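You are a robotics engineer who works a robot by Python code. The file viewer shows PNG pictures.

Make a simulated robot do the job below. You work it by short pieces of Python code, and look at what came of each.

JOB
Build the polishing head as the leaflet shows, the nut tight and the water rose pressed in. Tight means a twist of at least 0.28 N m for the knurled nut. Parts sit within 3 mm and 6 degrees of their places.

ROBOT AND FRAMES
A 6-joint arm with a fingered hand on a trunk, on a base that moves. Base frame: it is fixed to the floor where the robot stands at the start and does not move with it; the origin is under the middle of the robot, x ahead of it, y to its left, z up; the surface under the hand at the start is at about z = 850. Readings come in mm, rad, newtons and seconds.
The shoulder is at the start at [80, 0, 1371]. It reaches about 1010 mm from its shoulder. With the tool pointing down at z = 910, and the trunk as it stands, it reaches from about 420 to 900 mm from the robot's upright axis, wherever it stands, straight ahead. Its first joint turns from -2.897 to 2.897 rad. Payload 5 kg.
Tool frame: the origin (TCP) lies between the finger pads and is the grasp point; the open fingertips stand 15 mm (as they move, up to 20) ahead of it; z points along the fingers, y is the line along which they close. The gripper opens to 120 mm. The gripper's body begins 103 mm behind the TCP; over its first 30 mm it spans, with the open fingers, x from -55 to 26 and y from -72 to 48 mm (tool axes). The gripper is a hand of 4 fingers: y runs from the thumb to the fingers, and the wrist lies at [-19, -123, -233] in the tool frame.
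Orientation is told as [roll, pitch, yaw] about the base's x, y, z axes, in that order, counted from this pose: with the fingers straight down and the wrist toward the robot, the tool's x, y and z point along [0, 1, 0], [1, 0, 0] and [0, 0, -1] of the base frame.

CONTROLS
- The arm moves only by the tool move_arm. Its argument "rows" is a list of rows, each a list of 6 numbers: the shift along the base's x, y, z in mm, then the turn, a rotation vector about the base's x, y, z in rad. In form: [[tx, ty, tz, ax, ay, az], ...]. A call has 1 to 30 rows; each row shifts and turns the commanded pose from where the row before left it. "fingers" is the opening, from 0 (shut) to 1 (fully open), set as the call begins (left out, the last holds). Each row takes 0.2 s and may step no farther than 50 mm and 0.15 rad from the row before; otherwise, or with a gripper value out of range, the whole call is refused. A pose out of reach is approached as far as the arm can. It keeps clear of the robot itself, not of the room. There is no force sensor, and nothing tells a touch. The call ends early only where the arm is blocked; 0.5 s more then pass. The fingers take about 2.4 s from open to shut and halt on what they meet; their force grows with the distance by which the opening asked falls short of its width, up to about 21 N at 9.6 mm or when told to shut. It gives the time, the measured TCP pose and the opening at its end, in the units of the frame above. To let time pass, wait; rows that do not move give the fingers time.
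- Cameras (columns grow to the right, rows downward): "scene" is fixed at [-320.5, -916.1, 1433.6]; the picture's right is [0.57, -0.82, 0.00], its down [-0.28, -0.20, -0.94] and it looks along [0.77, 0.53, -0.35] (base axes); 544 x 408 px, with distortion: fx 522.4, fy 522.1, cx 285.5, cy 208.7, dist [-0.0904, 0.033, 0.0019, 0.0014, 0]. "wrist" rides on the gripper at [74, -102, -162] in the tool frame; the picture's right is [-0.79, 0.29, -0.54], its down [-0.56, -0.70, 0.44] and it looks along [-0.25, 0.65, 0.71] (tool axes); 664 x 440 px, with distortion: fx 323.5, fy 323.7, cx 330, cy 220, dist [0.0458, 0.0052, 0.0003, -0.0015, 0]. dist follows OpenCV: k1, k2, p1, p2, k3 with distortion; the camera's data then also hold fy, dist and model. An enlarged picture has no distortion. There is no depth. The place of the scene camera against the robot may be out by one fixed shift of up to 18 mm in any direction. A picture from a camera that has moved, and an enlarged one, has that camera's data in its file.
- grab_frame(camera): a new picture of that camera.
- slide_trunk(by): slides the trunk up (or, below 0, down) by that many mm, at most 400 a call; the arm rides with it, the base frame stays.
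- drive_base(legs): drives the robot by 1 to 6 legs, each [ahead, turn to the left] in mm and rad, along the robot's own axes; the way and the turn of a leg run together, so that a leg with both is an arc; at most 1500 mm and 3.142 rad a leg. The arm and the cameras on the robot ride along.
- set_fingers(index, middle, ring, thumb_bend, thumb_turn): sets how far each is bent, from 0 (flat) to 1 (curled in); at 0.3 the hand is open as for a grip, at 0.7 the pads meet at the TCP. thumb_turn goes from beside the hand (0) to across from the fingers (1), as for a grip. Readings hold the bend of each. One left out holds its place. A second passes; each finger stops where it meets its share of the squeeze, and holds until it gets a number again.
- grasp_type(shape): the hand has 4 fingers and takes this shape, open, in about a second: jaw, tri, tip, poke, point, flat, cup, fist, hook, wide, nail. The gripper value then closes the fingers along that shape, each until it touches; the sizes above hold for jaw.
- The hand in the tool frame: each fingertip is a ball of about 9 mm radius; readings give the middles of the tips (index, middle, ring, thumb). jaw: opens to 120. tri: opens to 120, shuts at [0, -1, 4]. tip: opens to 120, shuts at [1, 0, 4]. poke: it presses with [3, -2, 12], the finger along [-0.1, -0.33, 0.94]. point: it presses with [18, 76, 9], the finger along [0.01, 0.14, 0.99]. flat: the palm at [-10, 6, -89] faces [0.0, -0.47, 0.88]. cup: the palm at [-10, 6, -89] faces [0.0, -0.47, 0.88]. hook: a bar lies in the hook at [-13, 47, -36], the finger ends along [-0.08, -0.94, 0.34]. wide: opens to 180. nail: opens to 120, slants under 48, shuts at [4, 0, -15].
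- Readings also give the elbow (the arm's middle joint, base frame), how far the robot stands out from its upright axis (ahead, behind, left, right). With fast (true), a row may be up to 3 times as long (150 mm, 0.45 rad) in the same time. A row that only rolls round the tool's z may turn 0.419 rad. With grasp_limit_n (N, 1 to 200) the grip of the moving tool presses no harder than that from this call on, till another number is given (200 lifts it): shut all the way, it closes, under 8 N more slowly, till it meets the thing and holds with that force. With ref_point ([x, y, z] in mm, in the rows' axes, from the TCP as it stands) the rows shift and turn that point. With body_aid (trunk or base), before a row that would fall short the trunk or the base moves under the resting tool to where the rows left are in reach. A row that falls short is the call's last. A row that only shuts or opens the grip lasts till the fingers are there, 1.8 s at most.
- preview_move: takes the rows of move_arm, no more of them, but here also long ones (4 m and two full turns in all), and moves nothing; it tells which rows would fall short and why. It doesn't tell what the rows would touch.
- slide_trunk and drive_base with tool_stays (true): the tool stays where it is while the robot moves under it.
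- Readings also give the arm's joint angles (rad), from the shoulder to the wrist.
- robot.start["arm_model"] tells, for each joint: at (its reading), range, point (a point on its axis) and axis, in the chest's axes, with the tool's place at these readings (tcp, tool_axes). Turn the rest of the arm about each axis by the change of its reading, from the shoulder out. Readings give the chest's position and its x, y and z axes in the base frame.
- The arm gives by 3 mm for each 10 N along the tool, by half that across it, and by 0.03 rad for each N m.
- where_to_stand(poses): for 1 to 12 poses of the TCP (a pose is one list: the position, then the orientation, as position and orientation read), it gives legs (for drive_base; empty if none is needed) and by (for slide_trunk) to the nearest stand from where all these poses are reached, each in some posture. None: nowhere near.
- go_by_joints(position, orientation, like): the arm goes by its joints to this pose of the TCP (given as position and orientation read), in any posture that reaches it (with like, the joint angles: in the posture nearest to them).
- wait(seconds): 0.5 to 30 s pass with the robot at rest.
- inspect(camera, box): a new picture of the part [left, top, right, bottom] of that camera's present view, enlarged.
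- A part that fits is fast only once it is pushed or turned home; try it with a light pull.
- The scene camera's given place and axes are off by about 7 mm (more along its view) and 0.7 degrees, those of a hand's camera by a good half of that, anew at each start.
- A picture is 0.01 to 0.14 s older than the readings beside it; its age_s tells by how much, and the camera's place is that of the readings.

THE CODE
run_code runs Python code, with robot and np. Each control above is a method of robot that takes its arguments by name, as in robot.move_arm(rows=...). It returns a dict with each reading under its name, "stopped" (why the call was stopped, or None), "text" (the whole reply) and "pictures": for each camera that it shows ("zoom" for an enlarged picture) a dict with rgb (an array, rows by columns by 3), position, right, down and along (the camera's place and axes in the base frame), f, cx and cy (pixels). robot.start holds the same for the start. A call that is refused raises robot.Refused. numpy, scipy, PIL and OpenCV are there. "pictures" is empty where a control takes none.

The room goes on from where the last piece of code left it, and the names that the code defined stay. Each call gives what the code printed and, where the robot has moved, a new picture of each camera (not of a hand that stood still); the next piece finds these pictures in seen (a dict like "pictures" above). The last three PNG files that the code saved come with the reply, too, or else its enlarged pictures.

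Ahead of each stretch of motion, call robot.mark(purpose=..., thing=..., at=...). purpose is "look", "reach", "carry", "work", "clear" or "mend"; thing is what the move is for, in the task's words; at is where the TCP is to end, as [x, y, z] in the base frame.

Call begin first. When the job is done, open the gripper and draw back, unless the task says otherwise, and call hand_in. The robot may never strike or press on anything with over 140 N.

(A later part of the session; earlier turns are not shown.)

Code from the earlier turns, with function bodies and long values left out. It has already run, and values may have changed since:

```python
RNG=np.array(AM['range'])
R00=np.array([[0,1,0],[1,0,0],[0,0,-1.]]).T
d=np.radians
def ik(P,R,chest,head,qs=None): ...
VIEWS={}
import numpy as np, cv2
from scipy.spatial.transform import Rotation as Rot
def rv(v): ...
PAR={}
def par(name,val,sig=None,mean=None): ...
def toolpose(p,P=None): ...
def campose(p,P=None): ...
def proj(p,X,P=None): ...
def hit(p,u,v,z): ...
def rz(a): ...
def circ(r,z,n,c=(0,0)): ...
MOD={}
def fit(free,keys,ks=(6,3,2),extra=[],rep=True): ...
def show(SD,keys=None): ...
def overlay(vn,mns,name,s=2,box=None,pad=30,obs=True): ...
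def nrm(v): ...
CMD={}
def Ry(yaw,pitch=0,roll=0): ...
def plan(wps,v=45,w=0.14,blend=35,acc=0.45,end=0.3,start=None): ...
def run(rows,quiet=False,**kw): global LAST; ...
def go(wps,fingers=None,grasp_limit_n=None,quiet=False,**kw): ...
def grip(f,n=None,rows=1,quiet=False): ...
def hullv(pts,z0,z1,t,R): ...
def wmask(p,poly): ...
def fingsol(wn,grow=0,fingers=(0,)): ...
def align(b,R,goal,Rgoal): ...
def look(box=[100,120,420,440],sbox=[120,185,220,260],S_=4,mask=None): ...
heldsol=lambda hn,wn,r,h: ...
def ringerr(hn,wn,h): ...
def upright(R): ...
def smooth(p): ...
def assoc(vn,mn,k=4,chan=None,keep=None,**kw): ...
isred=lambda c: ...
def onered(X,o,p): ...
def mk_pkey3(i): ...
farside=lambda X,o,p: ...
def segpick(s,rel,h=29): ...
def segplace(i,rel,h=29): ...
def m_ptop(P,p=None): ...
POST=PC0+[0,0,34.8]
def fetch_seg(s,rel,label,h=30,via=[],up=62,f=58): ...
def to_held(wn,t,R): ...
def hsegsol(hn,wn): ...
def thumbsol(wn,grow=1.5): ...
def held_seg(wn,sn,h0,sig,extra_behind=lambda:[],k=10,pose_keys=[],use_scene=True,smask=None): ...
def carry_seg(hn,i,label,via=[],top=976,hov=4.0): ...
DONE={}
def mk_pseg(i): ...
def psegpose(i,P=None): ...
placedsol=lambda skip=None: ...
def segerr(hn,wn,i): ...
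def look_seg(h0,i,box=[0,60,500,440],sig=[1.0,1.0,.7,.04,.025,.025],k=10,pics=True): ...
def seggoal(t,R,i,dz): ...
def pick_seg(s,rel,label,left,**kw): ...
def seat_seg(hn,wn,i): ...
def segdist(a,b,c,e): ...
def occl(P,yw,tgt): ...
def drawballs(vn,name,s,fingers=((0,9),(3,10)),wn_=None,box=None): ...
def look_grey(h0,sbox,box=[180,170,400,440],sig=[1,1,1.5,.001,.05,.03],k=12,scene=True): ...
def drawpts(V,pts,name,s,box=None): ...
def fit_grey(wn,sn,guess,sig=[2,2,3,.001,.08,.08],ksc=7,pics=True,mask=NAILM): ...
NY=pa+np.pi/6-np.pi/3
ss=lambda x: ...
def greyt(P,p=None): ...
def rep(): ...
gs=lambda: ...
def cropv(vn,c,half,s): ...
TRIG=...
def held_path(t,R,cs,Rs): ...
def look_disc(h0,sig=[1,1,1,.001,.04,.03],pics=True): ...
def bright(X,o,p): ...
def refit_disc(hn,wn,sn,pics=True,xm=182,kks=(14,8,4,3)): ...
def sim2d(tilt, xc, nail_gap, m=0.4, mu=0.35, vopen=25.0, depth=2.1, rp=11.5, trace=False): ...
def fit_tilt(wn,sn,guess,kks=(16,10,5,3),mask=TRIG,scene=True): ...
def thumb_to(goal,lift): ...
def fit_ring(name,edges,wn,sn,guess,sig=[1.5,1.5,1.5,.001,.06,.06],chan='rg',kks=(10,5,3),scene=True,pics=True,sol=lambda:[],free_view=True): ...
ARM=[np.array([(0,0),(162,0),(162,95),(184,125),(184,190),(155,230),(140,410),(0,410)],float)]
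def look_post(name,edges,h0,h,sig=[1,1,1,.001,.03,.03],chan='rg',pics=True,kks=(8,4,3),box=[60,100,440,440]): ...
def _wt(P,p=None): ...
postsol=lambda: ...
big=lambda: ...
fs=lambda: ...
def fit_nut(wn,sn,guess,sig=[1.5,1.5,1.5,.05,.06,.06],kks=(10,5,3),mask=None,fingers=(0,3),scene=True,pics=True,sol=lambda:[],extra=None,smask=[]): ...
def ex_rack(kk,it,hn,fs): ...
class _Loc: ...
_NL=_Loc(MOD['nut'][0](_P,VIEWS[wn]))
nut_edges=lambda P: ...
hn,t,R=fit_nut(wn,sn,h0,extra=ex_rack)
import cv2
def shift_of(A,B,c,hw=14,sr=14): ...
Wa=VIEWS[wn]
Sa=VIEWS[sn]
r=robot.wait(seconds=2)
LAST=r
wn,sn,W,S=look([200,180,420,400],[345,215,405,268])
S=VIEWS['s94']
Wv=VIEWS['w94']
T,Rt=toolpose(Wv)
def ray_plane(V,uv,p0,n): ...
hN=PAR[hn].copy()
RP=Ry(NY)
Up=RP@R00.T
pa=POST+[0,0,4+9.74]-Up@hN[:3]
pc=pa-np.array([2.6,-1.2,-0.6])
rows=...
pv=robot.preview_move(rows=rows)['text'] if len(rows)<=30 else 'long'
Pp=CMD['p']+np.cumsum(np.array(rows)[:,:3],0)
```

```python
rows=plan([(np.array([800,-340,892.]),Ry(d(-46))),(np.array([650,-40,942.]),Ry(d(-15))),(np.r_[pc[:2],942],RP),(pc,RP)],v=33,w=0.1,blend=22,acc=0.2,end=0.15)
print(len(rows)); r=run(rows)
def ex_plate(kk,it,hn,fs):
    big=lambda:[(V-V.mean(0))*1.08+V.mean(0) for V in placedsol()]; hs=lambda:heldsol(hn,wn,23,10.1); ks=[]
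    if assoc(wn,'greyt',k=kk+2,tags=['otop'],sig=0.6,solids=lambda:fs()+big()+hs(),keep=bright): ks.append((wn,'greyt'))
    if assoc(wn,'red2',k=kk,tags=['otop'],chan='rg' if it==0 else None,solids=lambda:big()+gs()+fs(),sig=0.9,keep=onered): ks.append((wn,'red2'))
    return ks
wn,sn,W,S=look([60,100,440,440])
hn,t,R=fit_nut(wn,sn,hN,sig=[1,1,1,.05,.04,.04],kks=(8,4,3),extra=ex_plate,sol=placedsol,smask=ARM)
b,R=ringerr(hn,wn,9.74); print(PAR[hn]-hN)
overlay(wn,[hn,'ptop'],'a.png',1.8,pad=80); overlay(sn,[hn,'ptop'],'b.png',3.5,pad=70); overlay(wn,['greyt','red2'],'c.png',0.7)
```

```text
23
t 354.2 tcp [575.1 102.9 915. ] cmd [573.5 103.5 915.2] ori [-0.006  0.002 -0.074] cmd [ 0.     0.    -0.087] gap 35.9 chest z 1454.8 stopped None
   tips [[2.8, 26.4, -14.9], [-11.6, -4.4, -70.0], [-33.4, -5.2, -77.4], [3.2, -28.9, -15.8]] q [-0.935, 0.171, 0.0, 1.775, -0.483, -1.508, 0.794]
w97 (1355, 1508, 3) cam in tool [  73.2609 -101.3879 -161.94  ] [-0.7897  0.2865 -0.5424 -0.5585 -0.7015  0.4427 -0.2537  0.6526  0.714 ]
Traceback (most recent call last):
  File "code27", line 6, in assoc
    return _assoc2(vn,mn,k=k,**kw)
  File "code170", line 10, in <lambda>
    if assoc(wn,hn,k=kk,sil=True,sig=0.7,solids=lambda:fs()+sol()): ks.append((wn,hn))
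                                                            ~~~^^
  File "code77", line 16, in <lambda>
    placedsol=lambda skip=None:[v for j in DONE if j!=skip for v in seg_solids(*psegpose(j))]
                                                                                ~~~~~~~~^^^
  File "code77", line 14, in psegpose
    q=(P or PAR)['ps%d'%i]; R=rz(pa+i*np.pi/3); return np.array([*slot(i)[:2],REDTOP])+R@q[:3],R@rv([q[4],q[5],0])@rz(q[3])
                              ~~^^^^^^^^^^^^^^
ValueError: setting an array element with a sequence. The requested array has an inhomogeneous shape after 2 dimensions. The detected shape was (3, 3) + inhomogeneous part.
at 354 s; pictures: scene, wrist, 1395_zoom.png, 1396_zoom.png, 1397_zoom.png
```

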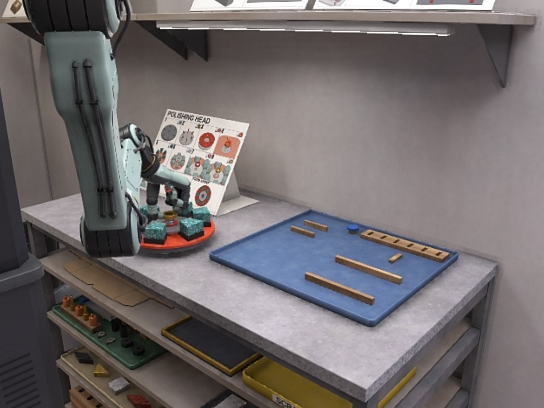

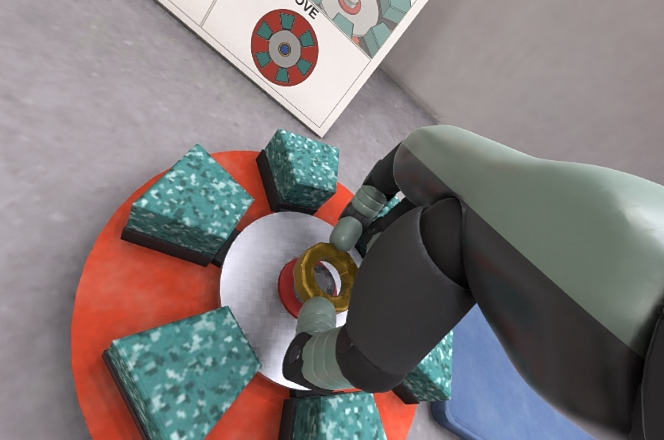

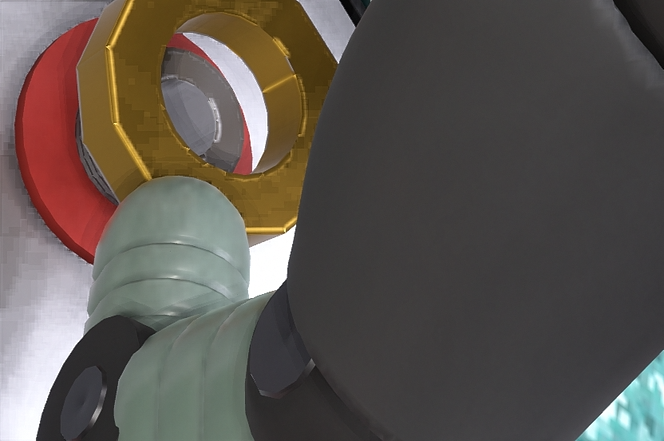

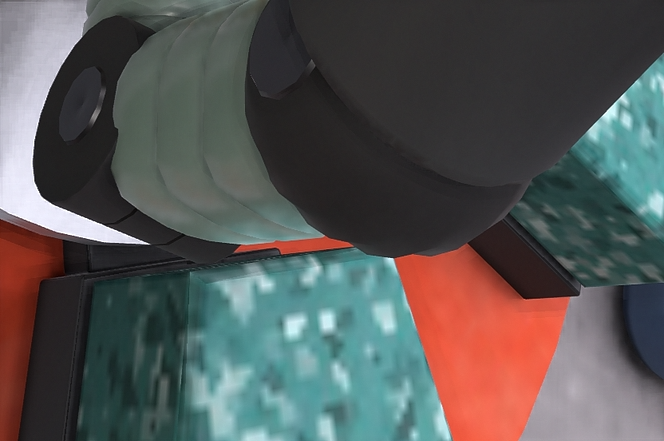

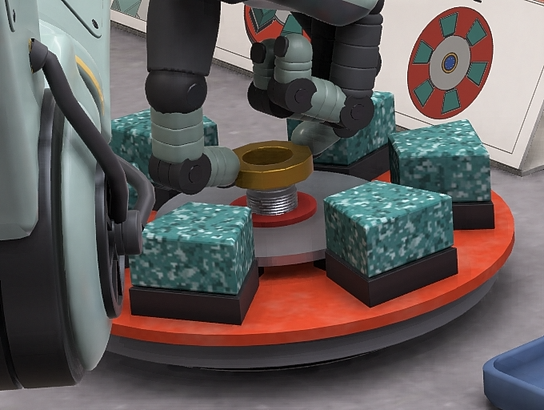

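```python
pa=float(PAR['red2'][3]); print(DONE,[np.round(V[V[:,2]>925][:,:2]-POST[:2],1).tolist() for V in placedsol()][0])
hn,t,R=fit_nut(wn,sn,hN,sig=[1,1,1,.05,.04,.04],kks=(8,4,3),extra=ex_plate,sol=placedsol,smask=ARM)
b,R=ringerr(hn,wn,9.74); print(PAR[hn]-hN)
overlay(wn,[hn,'ptop'],'a.png',1.8,pad=80); overlay(sn,[hn,'ptop'],'b.png',3.5,pad=70); overlay(wn,['greyt','red2'],'c.png',0.7)
```

```text
{2: 1, 4: 1, 5: 1, 3: 1, 0: 1, 1: 1} [[-43.0, 49.4], [-72.3, 82.6], [-102.4, 39.7], [-61.1, 23.5]]
('w97', 'hnw97') 22 med 0.37; ('w97', 'greyt') 18 med 0.08; ('w97', 'red2') 20 med 0.56; ('s97', 'hnw97') 39 med 0.30; 
  hnw97 [-0.928   1.5989 14.0374  0.2472 -0.0147 -0.0303] +- [0.079 0.042 0.098 0.01  0.005 0.005]
  v_w97 [ 0.958  -0.3073 -0.1041  0.     -0.     -0.    ] +- [0.051 0.026 0.089 0.    0.    0.   ]
top centre [575.5352 103.8612 928.9277] tilt deg [-1.5825  1.2831] T-cmd [ 2.8527 -1.4245 -0.3473] angle 9.811750976284895
balls in its frame [[26.8, -5.5, 0.1], [-26.7, 8.3, 2.6]]
bottom centre - post top [-0.1778  0.1383  4.8885] tilt deg [-1.5825  1.2831] actual-cmd [ 2.8527 -1.4245 -0.3473]
[-0.7441  0.4503  0.6378  0.0101 -0.0113 -0.0161]
at 354 s; pictures: a.png, b.png, c.png
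```

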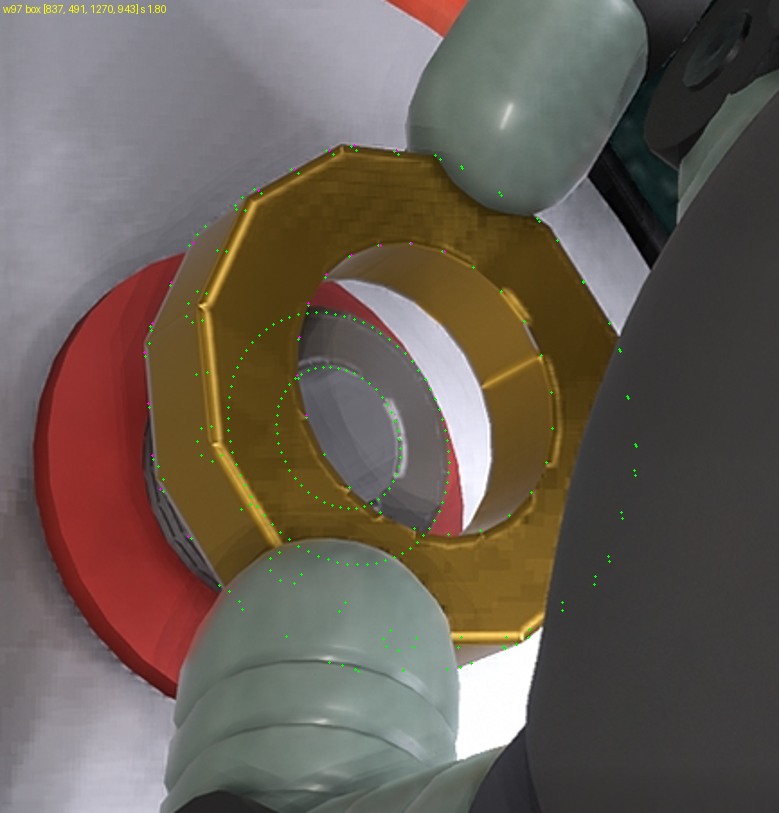

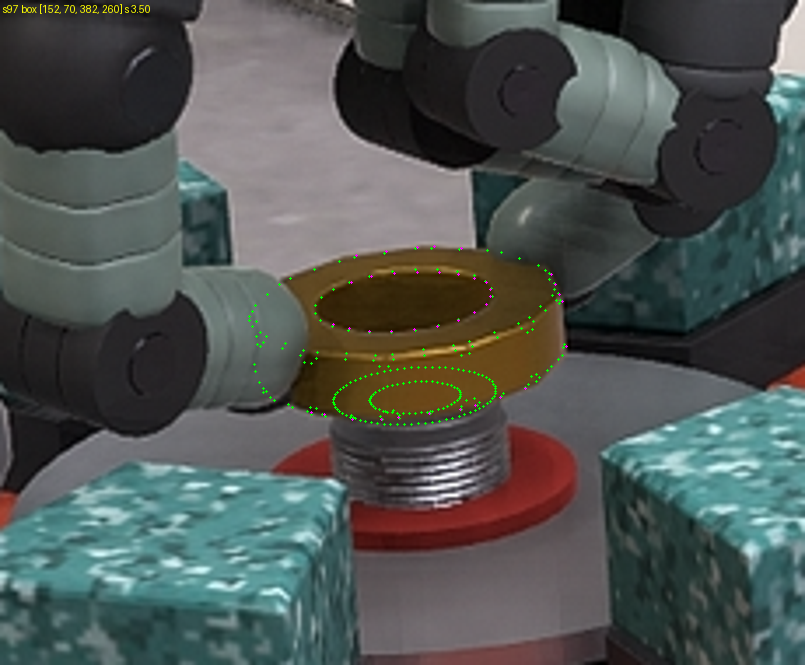

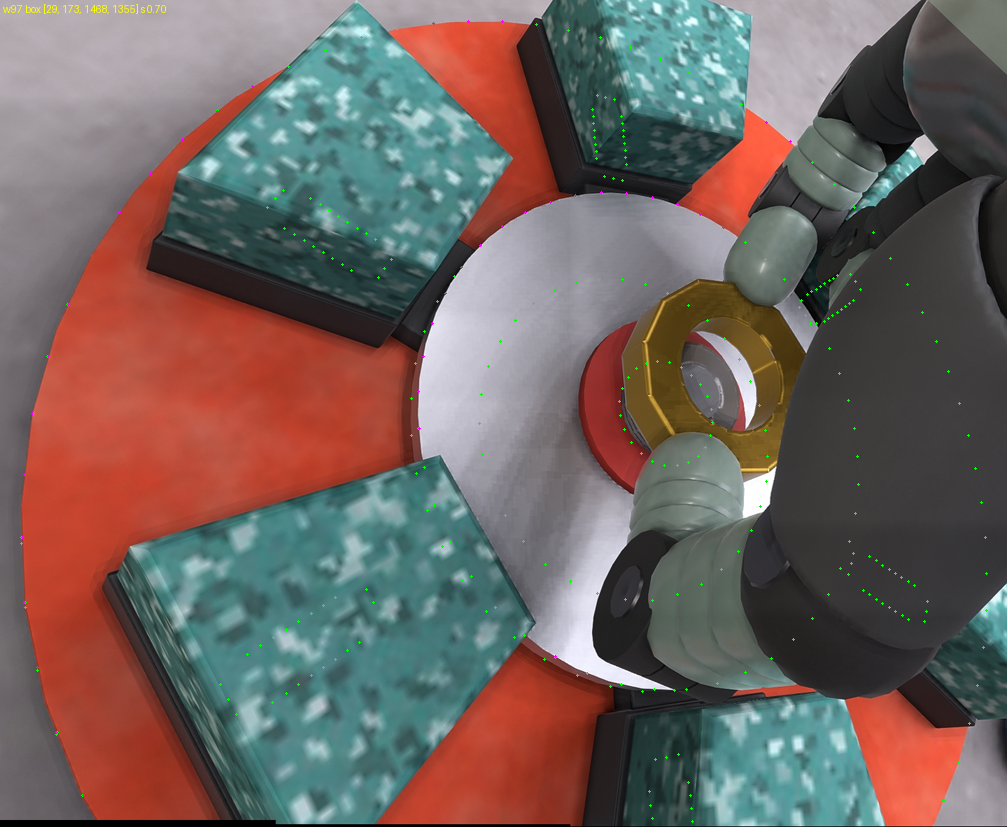

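```python
Rg=rv(0.75*Rot.from_matrix(upright(R)@R.T).as_rotvec())@R
p1,R1=align(b,R,POST+np.array([0,0,2.0]),Rg); p2=p1+[0,0,-4.6]
robot.mark(purpose='carry',thing='knurled nut',at=[576,102,907])
r=go([(p1,R1),(p2,R1)],v=5,blend=0.5)
h0=PAR[hn].copy()
wn,sn,W,S=look([60,100,440,440])
hn,t,R=fit_nut(wn,sn,h0,sig=[1,1,1.5,.05,.04,.04],kks=(8,4,3),extra=ex_plate,sol=placedsol,smask=ARM)
b,R=ringerr(hn,wn,9.74); print(PAR[hn]-h0)
overlay(wn,[hn,'ptop'],'a.png',1.8,pad=80); overlay(sn,[hn,'ptop'],'b.png',3.5,pad=70)
```

```text
t 355.1 tcp [577.6 103.  908. ] cmd [573.6 103.5 907.8] ori [ 0.013  0.019 -0.076] cmd [ 0.015  0.022 -0.087] gap 35.9 chest z 1454.8 stopped None
   tips [[2.8, 26.4, -14.9], [-11.6, -4.4, -70.0], [-33.4, -5.2, -77.4], [3.2, -28.9, -15.8]] q [-0.925, 0.168, 0.0, 1.759, -0.459, -1.487, 0.803]
w98 (1355, 1508, 3) cam in tool [  73.6754 -102.3205 -161.2412] [-0.7873  0.2882 -0.545  -0.5621 -0.6986  0.4427 -0.2532  0.6549  0.712 ]
('w98', 'hnw98') 22 med 0.47; ('w98', 'greyt') 16 med 0.09; ('w98', 'red2') 19 med 0.67; ('s98', 'hnw98') 40 med 0.32; 
  hnw98 [-0.9578  1.5166 13.9672  0.249  -0.0414 -0.0329] +- [0.082 0.042 0.102 0.01  0.005 0.005]
  v_w98 [-0.8777  1.0372 -0.5105  0.0001  0.0001 -0.    ] +- [0.054 0.025 0.094 0.    0.    0.   ]
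top centre [576.1934 105.1768 921.3278] tilt deg [-0.8251  1.8065] T-cmd [ 3.2594  0.2916 -0.4744] angle 9.992175693920064
balls in its frame [[26.8, -5.5, 0.1], [-26.6, 8.4, 2.8]]
bottom centre - post top [ 0.3517  1.3649 -2.7117] tilt deg [-0.8251  1.8065] actual-cmd [ 3.2594  0.2916 -0.4744]
[-0.0298 -0.0822 -0.0702  0.0018 -0.0267 -0.0026]
at 355 s; pictures: scene, wrist, a.png, b.png
```

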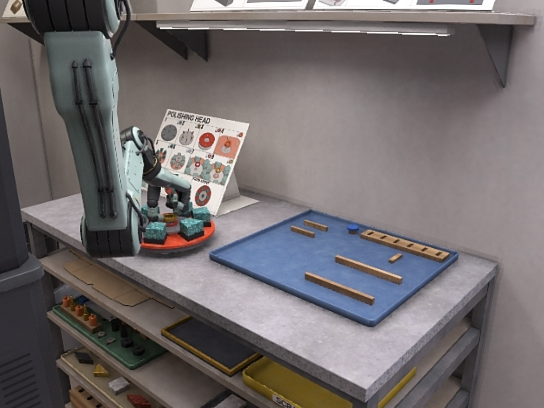

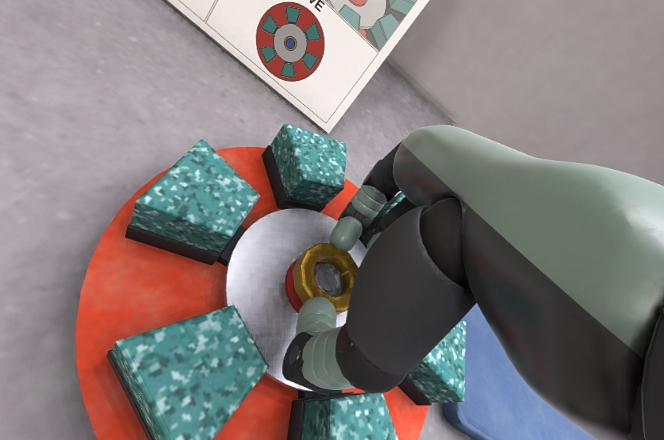

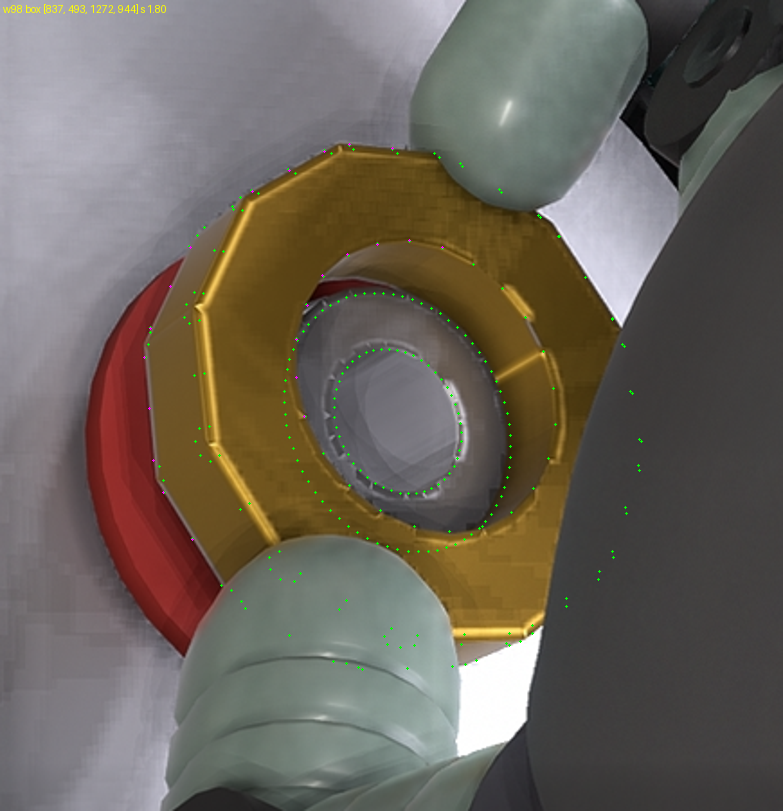

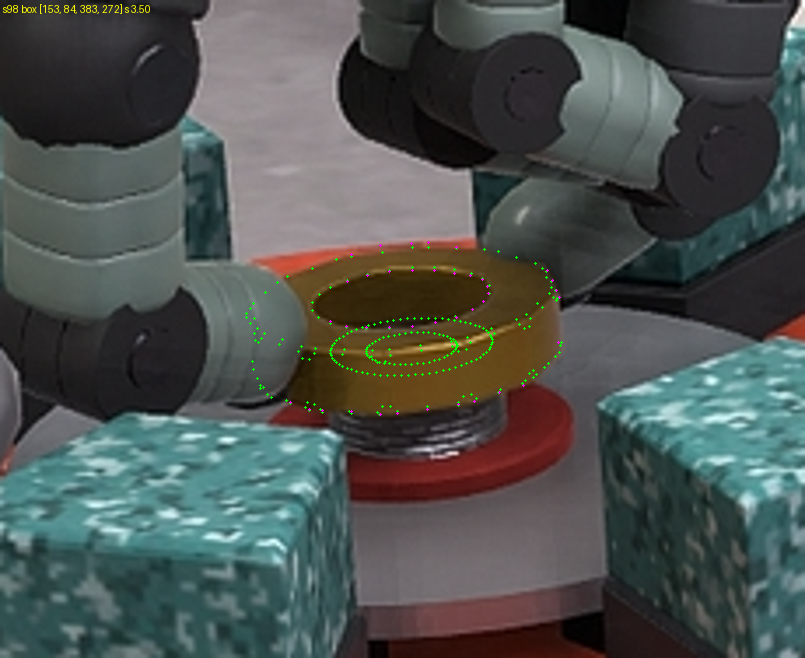

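```python
r=go([(CMD['p']+[-0.2,-1.1,-0.3],CMD['R']),(CMD['p']+[-0.2,-1.1,-2.2],CMD['R'])],v=3,blend=0.3)
h0=PAR[hn].copy()
wn,sn,W,S=look([60,100,440,440])
hn,t,R=fit_nut(wn,sn,h0,sig=[1,1,1.5,.05,.04,.04],kks=(8,4,3),extra=ex_plate,sol=placedsol,smask=ARM)
b,R=ringerr(hn,wn,9.74); print(PAR[hn]-h0)
overlay(wn,[hn,'ptop'],'a.png',1.8,pad=80); overlay(sn,[hn,'ptop'],'b.png',3.5,pad=70)
```

```text
t 355.9 tcp [575.6 102.8 906.3] cmd [573.4 102.4 905.6] ori [ 0.013  0.017 -0.076] cmd [ 0.015  0.022 -0.087] gap 35.1 chest z 1454.9 stopped None
   tips [[2.2, 26.9, -13.4], [-11.6, -4.4, -70.0], [-33.4, -5.2, -77.4], [3.2, -28.9, -15.8]] q [-0.922, 0.164, 0.0, 1.759, -0.457, -1.482, 0.803]
w99 (1355, 1508, 3) cam in tool [  72.4644 -100.7989 -161.3816] [-0.7896  0.2879 -0.5419 -0.5593 -0.701   0.4426 -0.2524  0.6525  0.7145]
('w99', 'hnw99') 24 med 0.24; ('w99', 'greyt') 16 med 0.10; ('w99', 'red2') 18 med 0.36; ('s99', 'hnw99') 39 med 0.31; 
  hnw99 [-1.4692  1.162  12.1195  0.2575 -0.0274 -0.1115] +- [0.077 0.04  0.097 0.009 0.005 0.006]
  v_w99 [ 0.6885  0.5642 -0.0288 -0.     -0.0001 -0.    ] +- [0.054 0.025 0.091 0.    0.    0.   ]
top centre [575.6312 103.6741 918.0825] tilt deg [-5.3533  1.1891] T-cmd [3.4573 0.214  0.3201] angle 10.400025387881417
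balls in its frame [[27.7, -6.2, -1.9], [-25.5, 8.7, 6.8]]
bottom centre - post top [ 0.5593 -0.0328 -5.9181] tilt deg [-5.3533  1.1891] actual-cmd [3.4573 0.214  0.3201]
[-0.5114 -0.3546 -1.8477  0.0085  0.014  -0.0786]
at 356 s; pictures: scene, wrist, a.png, b.png
```

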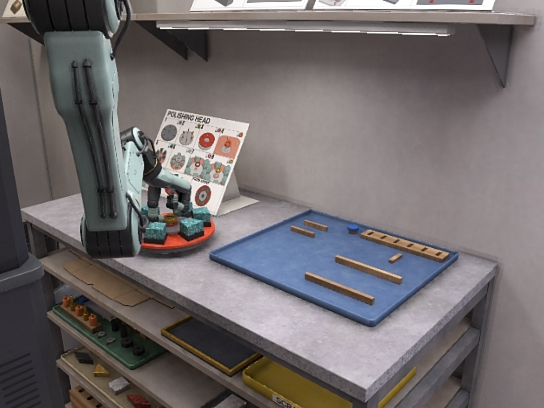

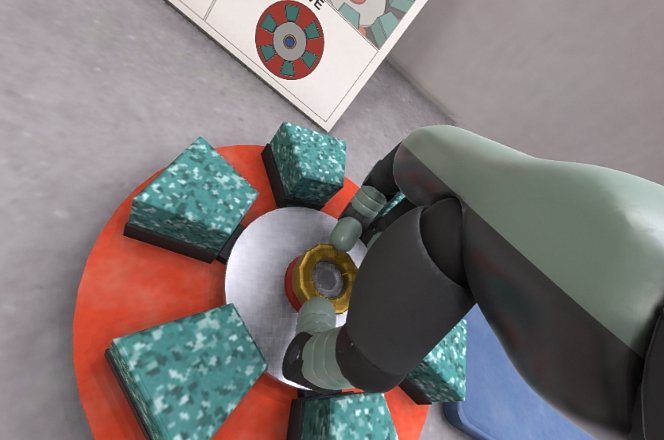

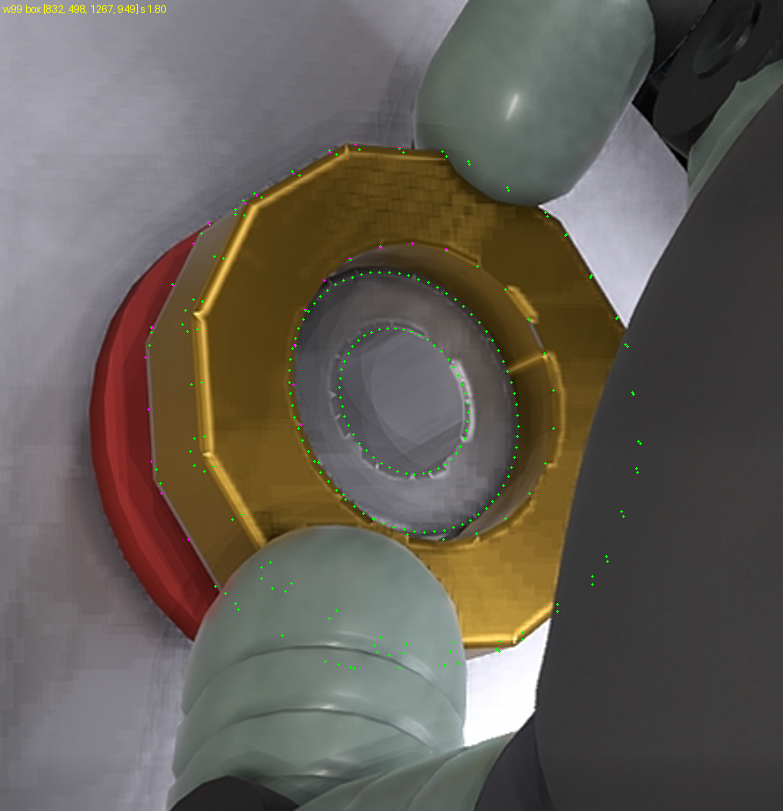

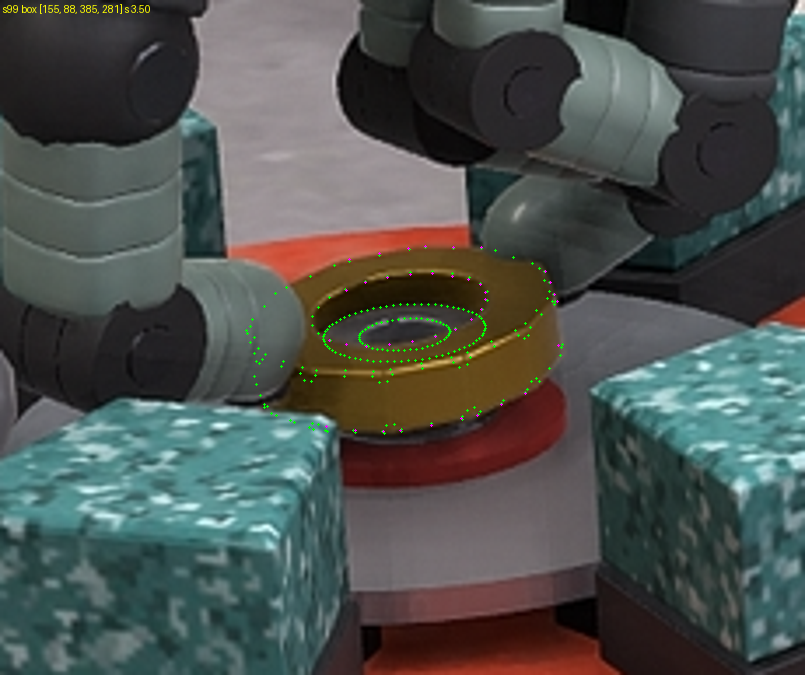

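```python
robot.mark(purpose='clear',thing='knurled nut',at=[576,103,906])
r=grip(48/120)
wn,sn,W,S=look([60,100,440,440])
hn,t,R=fit_nut(wn,sn,to_held(wn,POST+[0,0,2],rz(d(10.4))),sig=[1,1,3,.1,.05,.05],kks=(14,8,4,3),extra=ex_plate,sol=placedsol,smask=ARM)
b,R=ringerr(hn,wn,9.74)
overlay(wn,[hn,'ptop'],'a.png',1.8,pad=80); overlay(sn,[hn,'ptop'],'b.png',3.5,pad=70)
```

```text
t 357.4 tcp [576.  103.1 905.2] cmd [573.4 102.4 905.6] ori [ 0.013  0.017 -0.076] cmd [ 0.015  0.022 -0.087] gap 48.4 chest z 1454.8 stopped None
   tips [[2.2, 33.8, -14.5], [-10.8, -3.5, -55.6], [-33.0, -7.7, -66.0], [2.1, -34.2, -17.5]] q [-0.923, 0.164, 0.0, 1.756, -0.457, -1.48, 0.805]
w100 (1355, 1508, 3) cam in tool [  73.0906 -100.5522 -161.7777] [-0.7885  0.2889 -0.543  -0.561  -0.6996  0.4424 -0.252   0.6535  0.7138]
('w100', 'hnw100') 26 med 0.25; ('w100', 'greyt') 15 med 0.11; ('w100', 'red2') 18 med 0.51; ('s100', 'hnw100') 50 med 0.45; 
  hnw100 [-0.8786  1.27   12.2342  0.2541 -0.0241 -0.0271] +- [0.073 0.041 0.098 0.009 0.005 0.004]
  v_w100 [-0.0868  0.018  -0.3923 -0.      0.0001 -0.    ] +- [0.053 0.025 0.092 0.    0.    0.   ]
top centre [576.1202 103.7937 916.9974] tilt deg [-0.5858  0.6909] T-cmd [ 3.355   0.2604 -0.87  ] angle 10.2516116392426
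balls in its frame [[33.8, -7.9, 1.3], [-31.9, 9.0, 6.2]]
bottom centre - post top [ 0.2378  0.1715 -7.0467] tilt deg [-0.5858  0.6909] actual-cmd [ 3.355   0.2604 -0.87  ]
at 357 s; pictures: scene, wrist, a.png, b.png
```

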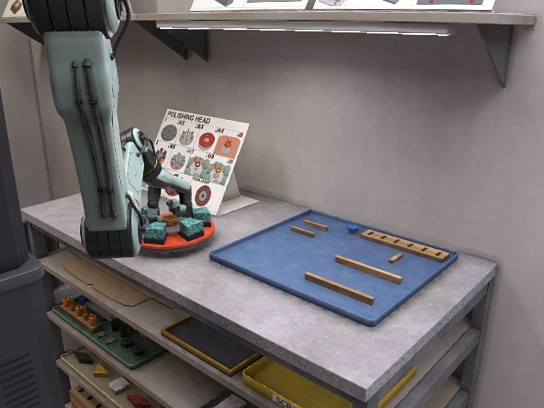

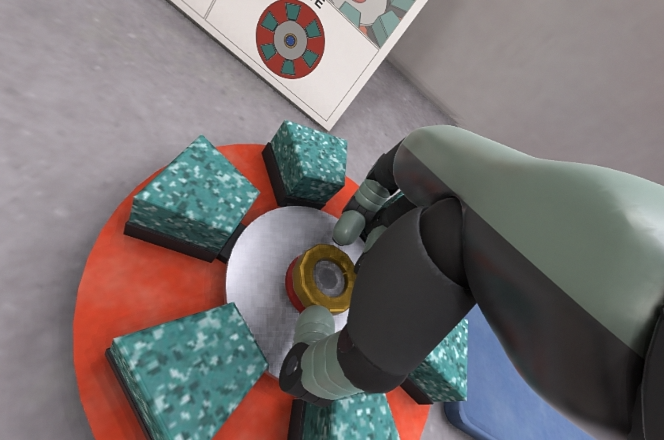

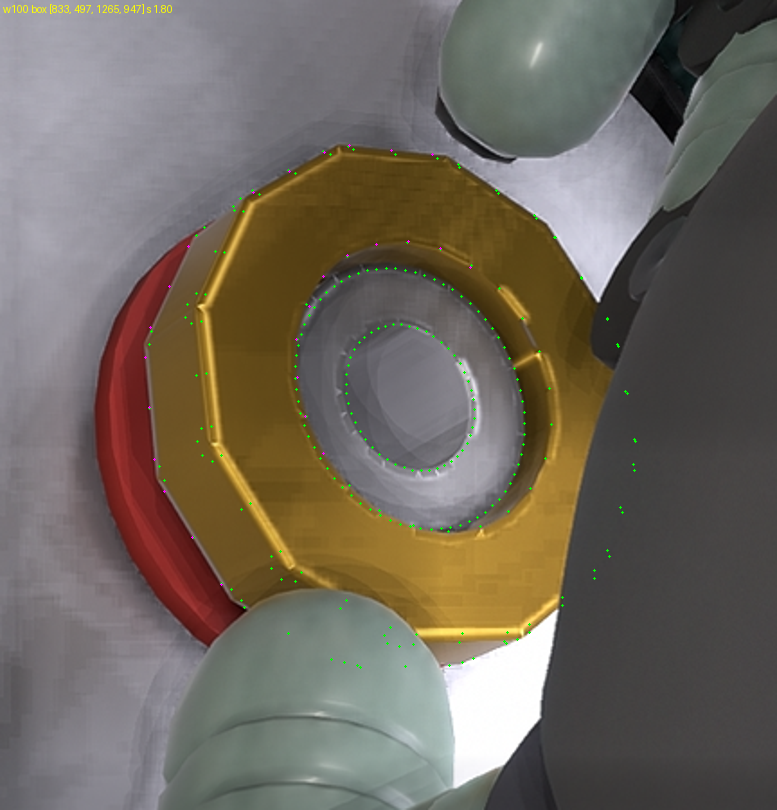

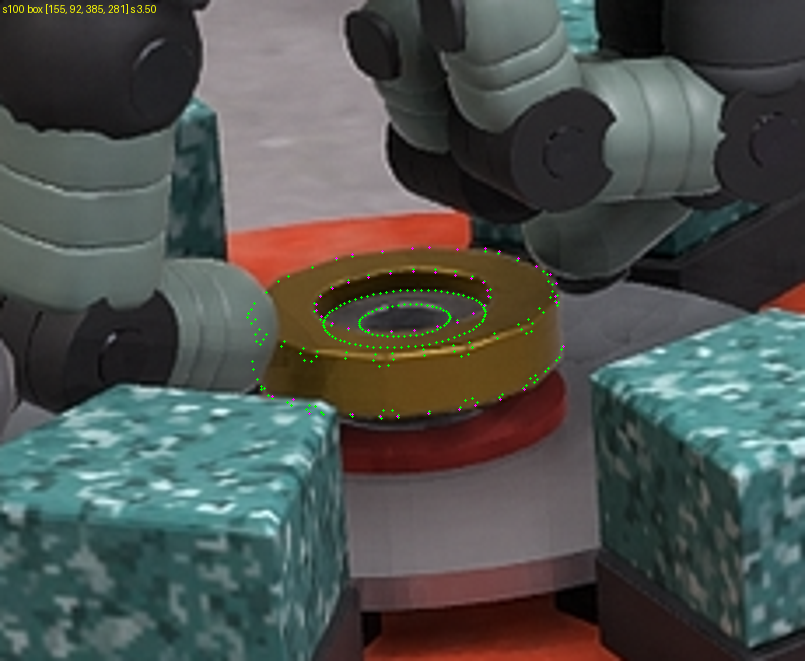

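```python
for s_,w_,pts in [('s91','w91',[('midDIP',(364,151.7),-21),('thumbIP',(134+245/3,80+262/3),-11),('ringPIP',(134+637/3,80+88/3),-43)]),('s92','w92',[('midDIP',(372.5,147.8),-21),('thumbIP',(167+165/4,114+222/4),-11)])]:
    T,Rt=toolpose(VIEWS[w_])
    for nm,uv,x in pts:
        P_=ray_plane(VIEWS[s_],np.array(uv),T+Rt@[x,0,0],Rt[:,0]); print(s_,nm,(Rt.T@(P_-T)).round(1))
ch=np.array(LAST['chest position']); q=np.array(LAST['joint angles'])
for z in (916,932,950):
    qq=q.copy(); out=[]
    for yw in list(range(-5,156,10)):
        qq,e,el=ik([576,103.5,z],Ry(d(yw)),ch,-0.136,qq); 
        if yw>=95: out.append((yw,round(e,1),qq.round(2).tolist(),el.round().tolist()))
    qq=q.copy()
    for yw in list(range(-5,-76,-10)):
        qq,e,el=ik([576,103.5,z],Ry(d(yw)),ch,-0.136,qq); 
        if yw<=-35: out.append((yw,round(e,1),qq.round(2).tolist(),el.round().tolist()))
    print(z); [print('  ',o) for o in out]
print(RNG)
```

```text
s91 midDIP [-21.   44.3  -7.5]
s91 thumbIP [-11.  -38.6 -21.5]
s91 ringPIP [-43.   17.9 -43.9]
s92 midDIP [-21.   50.   -7.9]
s92 thumbIP [-11.  -42.9 -21.7]
916
   (95, np.float64(0.0), [-0.55, 0.33, 0.0, 1.56, 0.61, -1.63, -1.12], [299.0, -153.0, 1082.0])
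   (105, np.float64(0.0), [-0.55, 0.38, 0.0, 1.47, 0.64, -1.71, -1.28], [318.0, -146.0, 1091.0])
   (115, np.float64(0.0), [-0.55, 0.44, 0.0, 1.39, 0.66, -1.78, -1.43], [336.0, -137.0, 1102.0])
   (125, np.float64(0.0), [-0.56, 0.49, 0.0, 1.29, 0.66, -1.85, -1.59], [353.0, -127.0, 1114.0])
   (135, np.float64(0.0), [-0.58, 0.55, 0.0, 1.2, 0.65, -1.92, -1.74], [368.0, -116.0, 1128.0])
   (145, np.float64(0.0), [-0.6, 0.6, 0.0, 1.1, 0.61, -1.97, -1.9], [382.0, -104.0, 1141.0])
   (155, np.float64(4.0), [-0.62, 0.66, 0.0, 0.99, 0.56, -2.01, -2.06], [395.0, -90.0, 1157.0])
   (-35, np.float64(0.0), [-1.01, 0.31, 0.0, 1.59, -0.66, -1.78, 1.31], [249.0, -98.0, 1078.0])
   (-45, np.float64(0.0), [-1.02, 0.36, 0.0, 1.51, -0.68, -1.86, 1.46], [261.0, -83.0, 1087.0])
   (-55, np.float64(0.0), [-1.01, 0.41, 0.0, 1.42, -0.67, -1.94, 1.62], [274.0, -67.0, 1098.0])
   (-65, np.float64(1.6), [-1.01, 0.47, 0.0, 1.33, -0.65, -2.01, 1.78], [287.0, -54.0, 1109.0])
   (-75, np.float64(17.7), [-1.0, 0.5, 0.0, 1.24, -0.61, -2.01, 1.95], [297.0, -46.0, 1117.0])
932
   (95, np.float64(0.0), [-0.55, 0.33, 0.0, 1.59, 0.61, -1.67, -1.1], [302.0, -152.0, 1083.0])
   (105, np.float64(0.0), [-0.55, 0.39, 0.0, 1.51, 0.65, -1.74, -1.25], [320.0, -145.0, 1093.0])
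   (115, np.float64(0.0), [-0.55, 0.44, 0.0, 1.42, 0.67, -1.82, -1.41], [338.0, -136.0, 1104.0])
   (125, np.float64(0.0), [-0.56, 0.5, 0.0, 1.33, 0.67, -1.89, -1.56], [354.0, -126.0, 1116.0])
   (135, np.float64(0.0), [-0.58, 0.55, 0.0, 1.24, 0.66, -1.95, -1.71], [369.0, -115.0, 1128.0])
   (145, np.float64(1.0), [-0.6, 0.6, 0.0, 1.14, 0.62, -2.01, -1.87], [382.0, -103.0, 1142.0])
   (155, np.float64(14.6), [-0.62, 0.67, 0.0, 0.99, 0.58, -2.01, -2.04], [398.0, -88.0, 1161.0])
   (-35, np.float64(0.0), [-1.01, 0.32, 0.0, 1.62, -0.66, -1.81, 1.28], [251.0, -96.0, 1080.0])
   (-45, np.float64(0.0), [-1.02, 0.37, 0.0, 1.54, -0.68, -1.89, 1.43], [263.0, -80.0, 1089.0])
   (-55, np.float64(0.0), [-1.01, 0.42, 0.0, 1.46, -0.68, -1.97, 1.59], [275.0, -65.0, 1099.0])
   (-65, np.float64(10.0), [-1.01, 0.46, 0.0, 1.38, -0.67, -2.01, 1.75], [285.0, -56.0, 1107.0])
   (-75, np.float64(26.8), [-1.0, 0.49, 0.0, 1.3, -0.63, -2.01, 1.92], [294.0, -49.0, 1114.0])
950
   (95, np.float64(0.0), [-0.55, 0.35, 0.0, 1.63, 0.61, -1.71, -1.07], [306.0, -150.0, 1085.0])
   (105, np.float64(0.0), [-0.55, 0.4, 0.0, 1.55, 0.65, -1.78, -1.22], [324.0, -143.0, 1095.0])
   (115, np.float64(0.0), [-0.55, 0.45, 0.0, 1.46, 0.68, -1.85, -1.37], [341.0, -135.0, 1106.0])
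   (125, np.float64(0.0), [-0.56, 0.51, 0.0, 1.37, 0.68, -1.92, -1.53], [357.0, -125.0, 1117.0])
   (135, np.float64(0.0), [-0.58, 0.56, 0.0, 1.28, 0.67, -1.99, -1.68], [371.0, -114.0, 1130.0])
   (145, np.float64(11.9), [-0.6, 0.6, 0.0, 1.18, 0.64, -2.01, -1.84], [382.0, -104.0, 1142.0])
   (155, np.float64(26.2), [-0.62, 0.69, 0.0, 1.0, 0.59, -2.01, -2.01], [402.0, -86.0, 1165.0])
   (-35, np.float64(0.0), [-1.01, 0.33, 0.0, 1.66, -0.67, -1.85, 1.25], [254.0, -92.0, 1082.0])
   (-45, np.float64(0.0), [-1.02, 0.38, 0.0, 1.58, -0.7, -1.93, 1.4], [265.0, -77.0, 1091.0])
   (-55, np.float64(1.1), [-1.01, 0.43, 0.0, 1.5, -0.7, -2.01, 1.56], [277.0, -63.0, 1101.0])
   (-65, np.float64(19.1), [-1.01, 0.45, 0.0, 1.44, -0.69, -2.01, 1.72], [282.0, -59.0, 1105.0])
   (-75, np.float64(36.4), [-1.0, 0.47, 0.0, 1.36, -0.66, -2.01, 1.88], [290.0, -53.0, 1110.0])
[[-2.8623  2.8623]
 [-1.1519  2.1642]
 [ 0.      0.    ]
 [ 0.0349  2.5656]
 [-2.8623  2.8623]
 [-2.0071  2.0071]
 [-3.002   3.002 ]]
at 357 s; pictures: none, as the robot has not moved
```

```python
OFFP=np.array([2.8,-0.6,-0.3])   # actual - commanded near the post
def tcp_for(yaw,z,off=None):
    Rk=Ry(d(yaw)); c=np.array([POST[0],POST[1],z]); return c-Rk@[-0.7,0.3,0]-(OFFP if off is None else off),Rk
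robot.mark(purpose='clear',thing='knurled nut',at=[576,103,950])
r=go([(CMD['p']+[0,0,26],Ry(NY)),tcp_for(25,949)],v=20,w=0.14,blend=6)
robot.mark(purpose='reach',thing='knurled nut',at=[576,103,918])
r=robot.grasp_type(shape='tri'); LAST=r
rows=plan([tcp_for(80,948),tcp_for(125,940),tcp_for(135,932)],v=20,w=0.2,blend=3)
def rollrows(path):
    ps=[CMD['p'].copy()]+[p for p,_ in path]; Rs=[CMD['R'].copy()]+[R_ for _,R_ in path]
    return [[*(ps[i+1]-ps[i]),*Rot.from_matrix(Rs[i+1]@Rs[i].T).as_rotvec()] for i in range(len(path))]
n=15; s=np.interp(np.arange(1,n+1),[0,1,n-1,n],[0,0.035,0.965,1])
rows=rollrows([tcp_for(25+110*u,949-17*max(0,(u-0.55)/0.45)**1.5) for u in s]); print(np.round(rows,3))
print(robot.preview_move(rows=rows)['text'])
```

```text
t 359.2 tcp [575.5 104.7 947.2] cmd [572.6 104.6 949.3] ori [-0.001  0.003  0.449] cmd [-0.     0.     0.436] gap 48.4 chest z 1454.8 stopped None
   tips [[2.2, 33.8, -14.5], [-10.8, -3.5, -55.6], [-33.0, -7.7, -66.0], [2.1, -34.2, -17.5]] q [-0.799, 0.14, 0.0, 1.915, -0.129, -1.426, 0.19]
[[-0.033 -0.039  0.    -0.    -0.     0.067]
 [-0.058 -0.087  0.     0.     0.     0.137]
 [-0.046 -0.094  0.     0.     0.     0.137]
 [-0.033 -0.099  0.     0.     0.     0.137]
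 [-0.019 -0.103  0.     0.     0.     0.137]
 [-0.005 -0.104  0.     0.     0.     0.137]
 [ 0.01  -0.104  0.     0.     0.     0.137]
 [ 0.024 -0.102  0.     0.     0.     0.137]
 [ 0.038 -0.098 -0.773  0.     0.     0.137]
 [ 0.051 -0.091 -1.832  0.     0.     0.137]
 [ 0.063 -0.084 -2.447  0.     0.     0.137]
 [ 0.073 -0.074 -2.934  0.     0.     0.137]
 [ 0.083 -0.064 -3.35   0.     0.     0.137]
 [ 0.091 -0.052 -3.72   0.     0.     0.137]
 [ 0.047 -0.021 -1.944  0.     0.     0.067]]
every row is in reach
fingertips at the last pose, as now bent (base frame): [[520.0, 143.0, 928.0], [538.0, 155.0, 927.0], [604.0, 121.0, 998.0], [623.0, 55.0, 929.0]]
at 360 s; pictures: scene, wrist
```

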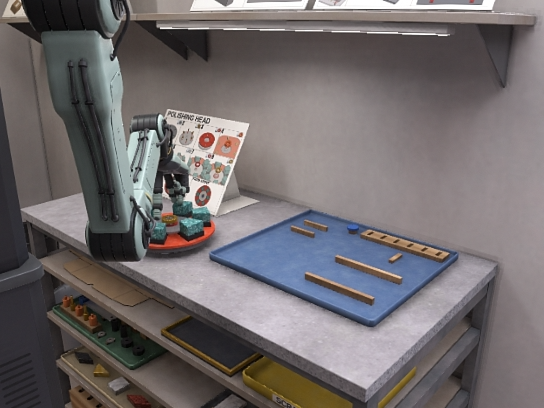

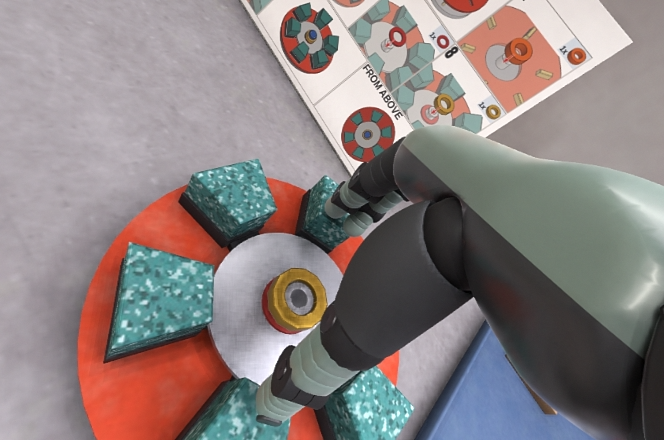

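```python
r=run(rows,fingers=50/120)
par('nutp',[POST[0],POST[1],917.0,d(10.25),0,0],[.5,.5,3,.3,.01,.01])
def _np(P,p=None):
    x=P['nutp']; return _NL.out(x[:3],rv([x[4],x[5],0])@rz(x[3]))
MOD['nutp']=(_np,['nutp'])
def look_nut(z0,a0,scene=False,kks=(10,5,3),pics=True,zs=2,as_=.3):
    global wn,sn,W,S
    wn,sn,W,S=look([60,100,440,440]); W['masks']=[wmask(W,TRIG)]; S['masks']=ARM
    par('nutp',[POST[0]+.15,POST[1]+.2,z0,d(a0),0,0],[.3,.3,zs,as_,.01,.01])
    return refit_nut(scene,kks,pics)
def refit_nut(scene=False,kks=(10,5,3),pics=True):
    big=lambda:[(V-V.mean(0))*1.08+V.mean(0) for V in placedsol()]; fs=lambda:fingsol(wn,1.5,(0,1,3))
    hs=lambda:[hullv(circ(23,0,24)[0][:,:2],-10,0.3,PAR['nutp'][:3],np.eye(3))]
    for it,kk in enumerate(kks):
        ks=[]
        if assoc(wn,'greyt',k=kk+2,tags=['otop'],sig=0.6,solids=lambda:fs()+big()+hs(),keep=bright): ks.append((wn,'greyt'))
        if assoc(wn,'red2',k=kk,tags=['otop'],chan='rg' if it==0 else None,solids=lambda:big()+gs()+fs(),sig=0.9,keep=onered): ks.append((wn,'red2'))
        if assoc(wn,'nutp',k=kk,sil=True,sig=0.7,solids=lambda:fs()+placedsol()): ks.append((wn,'nutp'))
        if scene and it>0 and assoc(sn,'nutp',k=max(2,kk*0.6),sil=True,sig=0.6,solids=lambda:fs()+placedsol()): ks.append((sn,'nutp'))
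        SD=fit(['nutp','v_'+wn],ks,ks=(0,),rep=it==len(kks)-1)
    show(SD); T,Rt=toolpose(W); x=PAR['nutp']
    print('nut top',x[:3].round(2),'angle',round(np.degrees(x[3]),1),'T',T.round(2),'T-cmd',(T-CMD['p']).round(2),'nut in tool',(Rt.T@(x[:3]-T)).round(2))
    if pics:
        overlay(wn,['nutp','ptop','washt'],'a.png',1.7,pad=80); overlay(wn,['greyt','red2'],'c.png',0.6)
        if scene: overlay(sn,['nutp','washt'],'b.png',3.5,pad=70)
    return T,Rt
T,Rt=look_nut(917,10.25,zs=.3,as_=.02)
```

```text
t 363.5 tcp [575.8 103.1 932.6] cmd [572.9 103.4 932.3] ori [-0.004 -0.005  2.364] cmd [0.    0.    2.356] gap 50.2 chest z 1454.8 stopped None
   tips [[11.3, 33.7, 5.4], [-11.7, 34.1, 5.4], [-33.0, -7.7, -66.0], [-0.4, -34.6, 3.9]] q [-0.576, 0.548, 0.0, 1.243, 0.661, -1.957, -1.719]
w101 (1355, 1508, 3) cam in tool [  75.0262  -99.9366 -161.4031] [-0.79    0.2885 -0.5411 -0.5595 -0.7001  0.4436 -0.2509  0.6531  0.7145]
('w101', 'greyt') 18 med 0.16; ('w101', 'red2') 20 med 0.69; ('w101', 'nutp') 27 med 0.20; 
  nutp [576.0919 103.5641 917.051    0.1817   0.0107   0.0066] +- [0.073 0.147 0.238 0.009 0.006 0.007]
  v_w101 [ 0.2391  0.3901 -0.6383  0.     -0.0002 -0.    ] +- [0.039 0.03  0.099 0.    0.    0.   ]
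nut top [576.09 103.56 917.05] angle 10.4 T [574.76 103.77 931.63] T-cmd [ 1.87  0.37 -0.67] nut in tool [-0.75 -1.17 14.57]
at 363 s; pictures: scene, wrist, a.png, c.png
```

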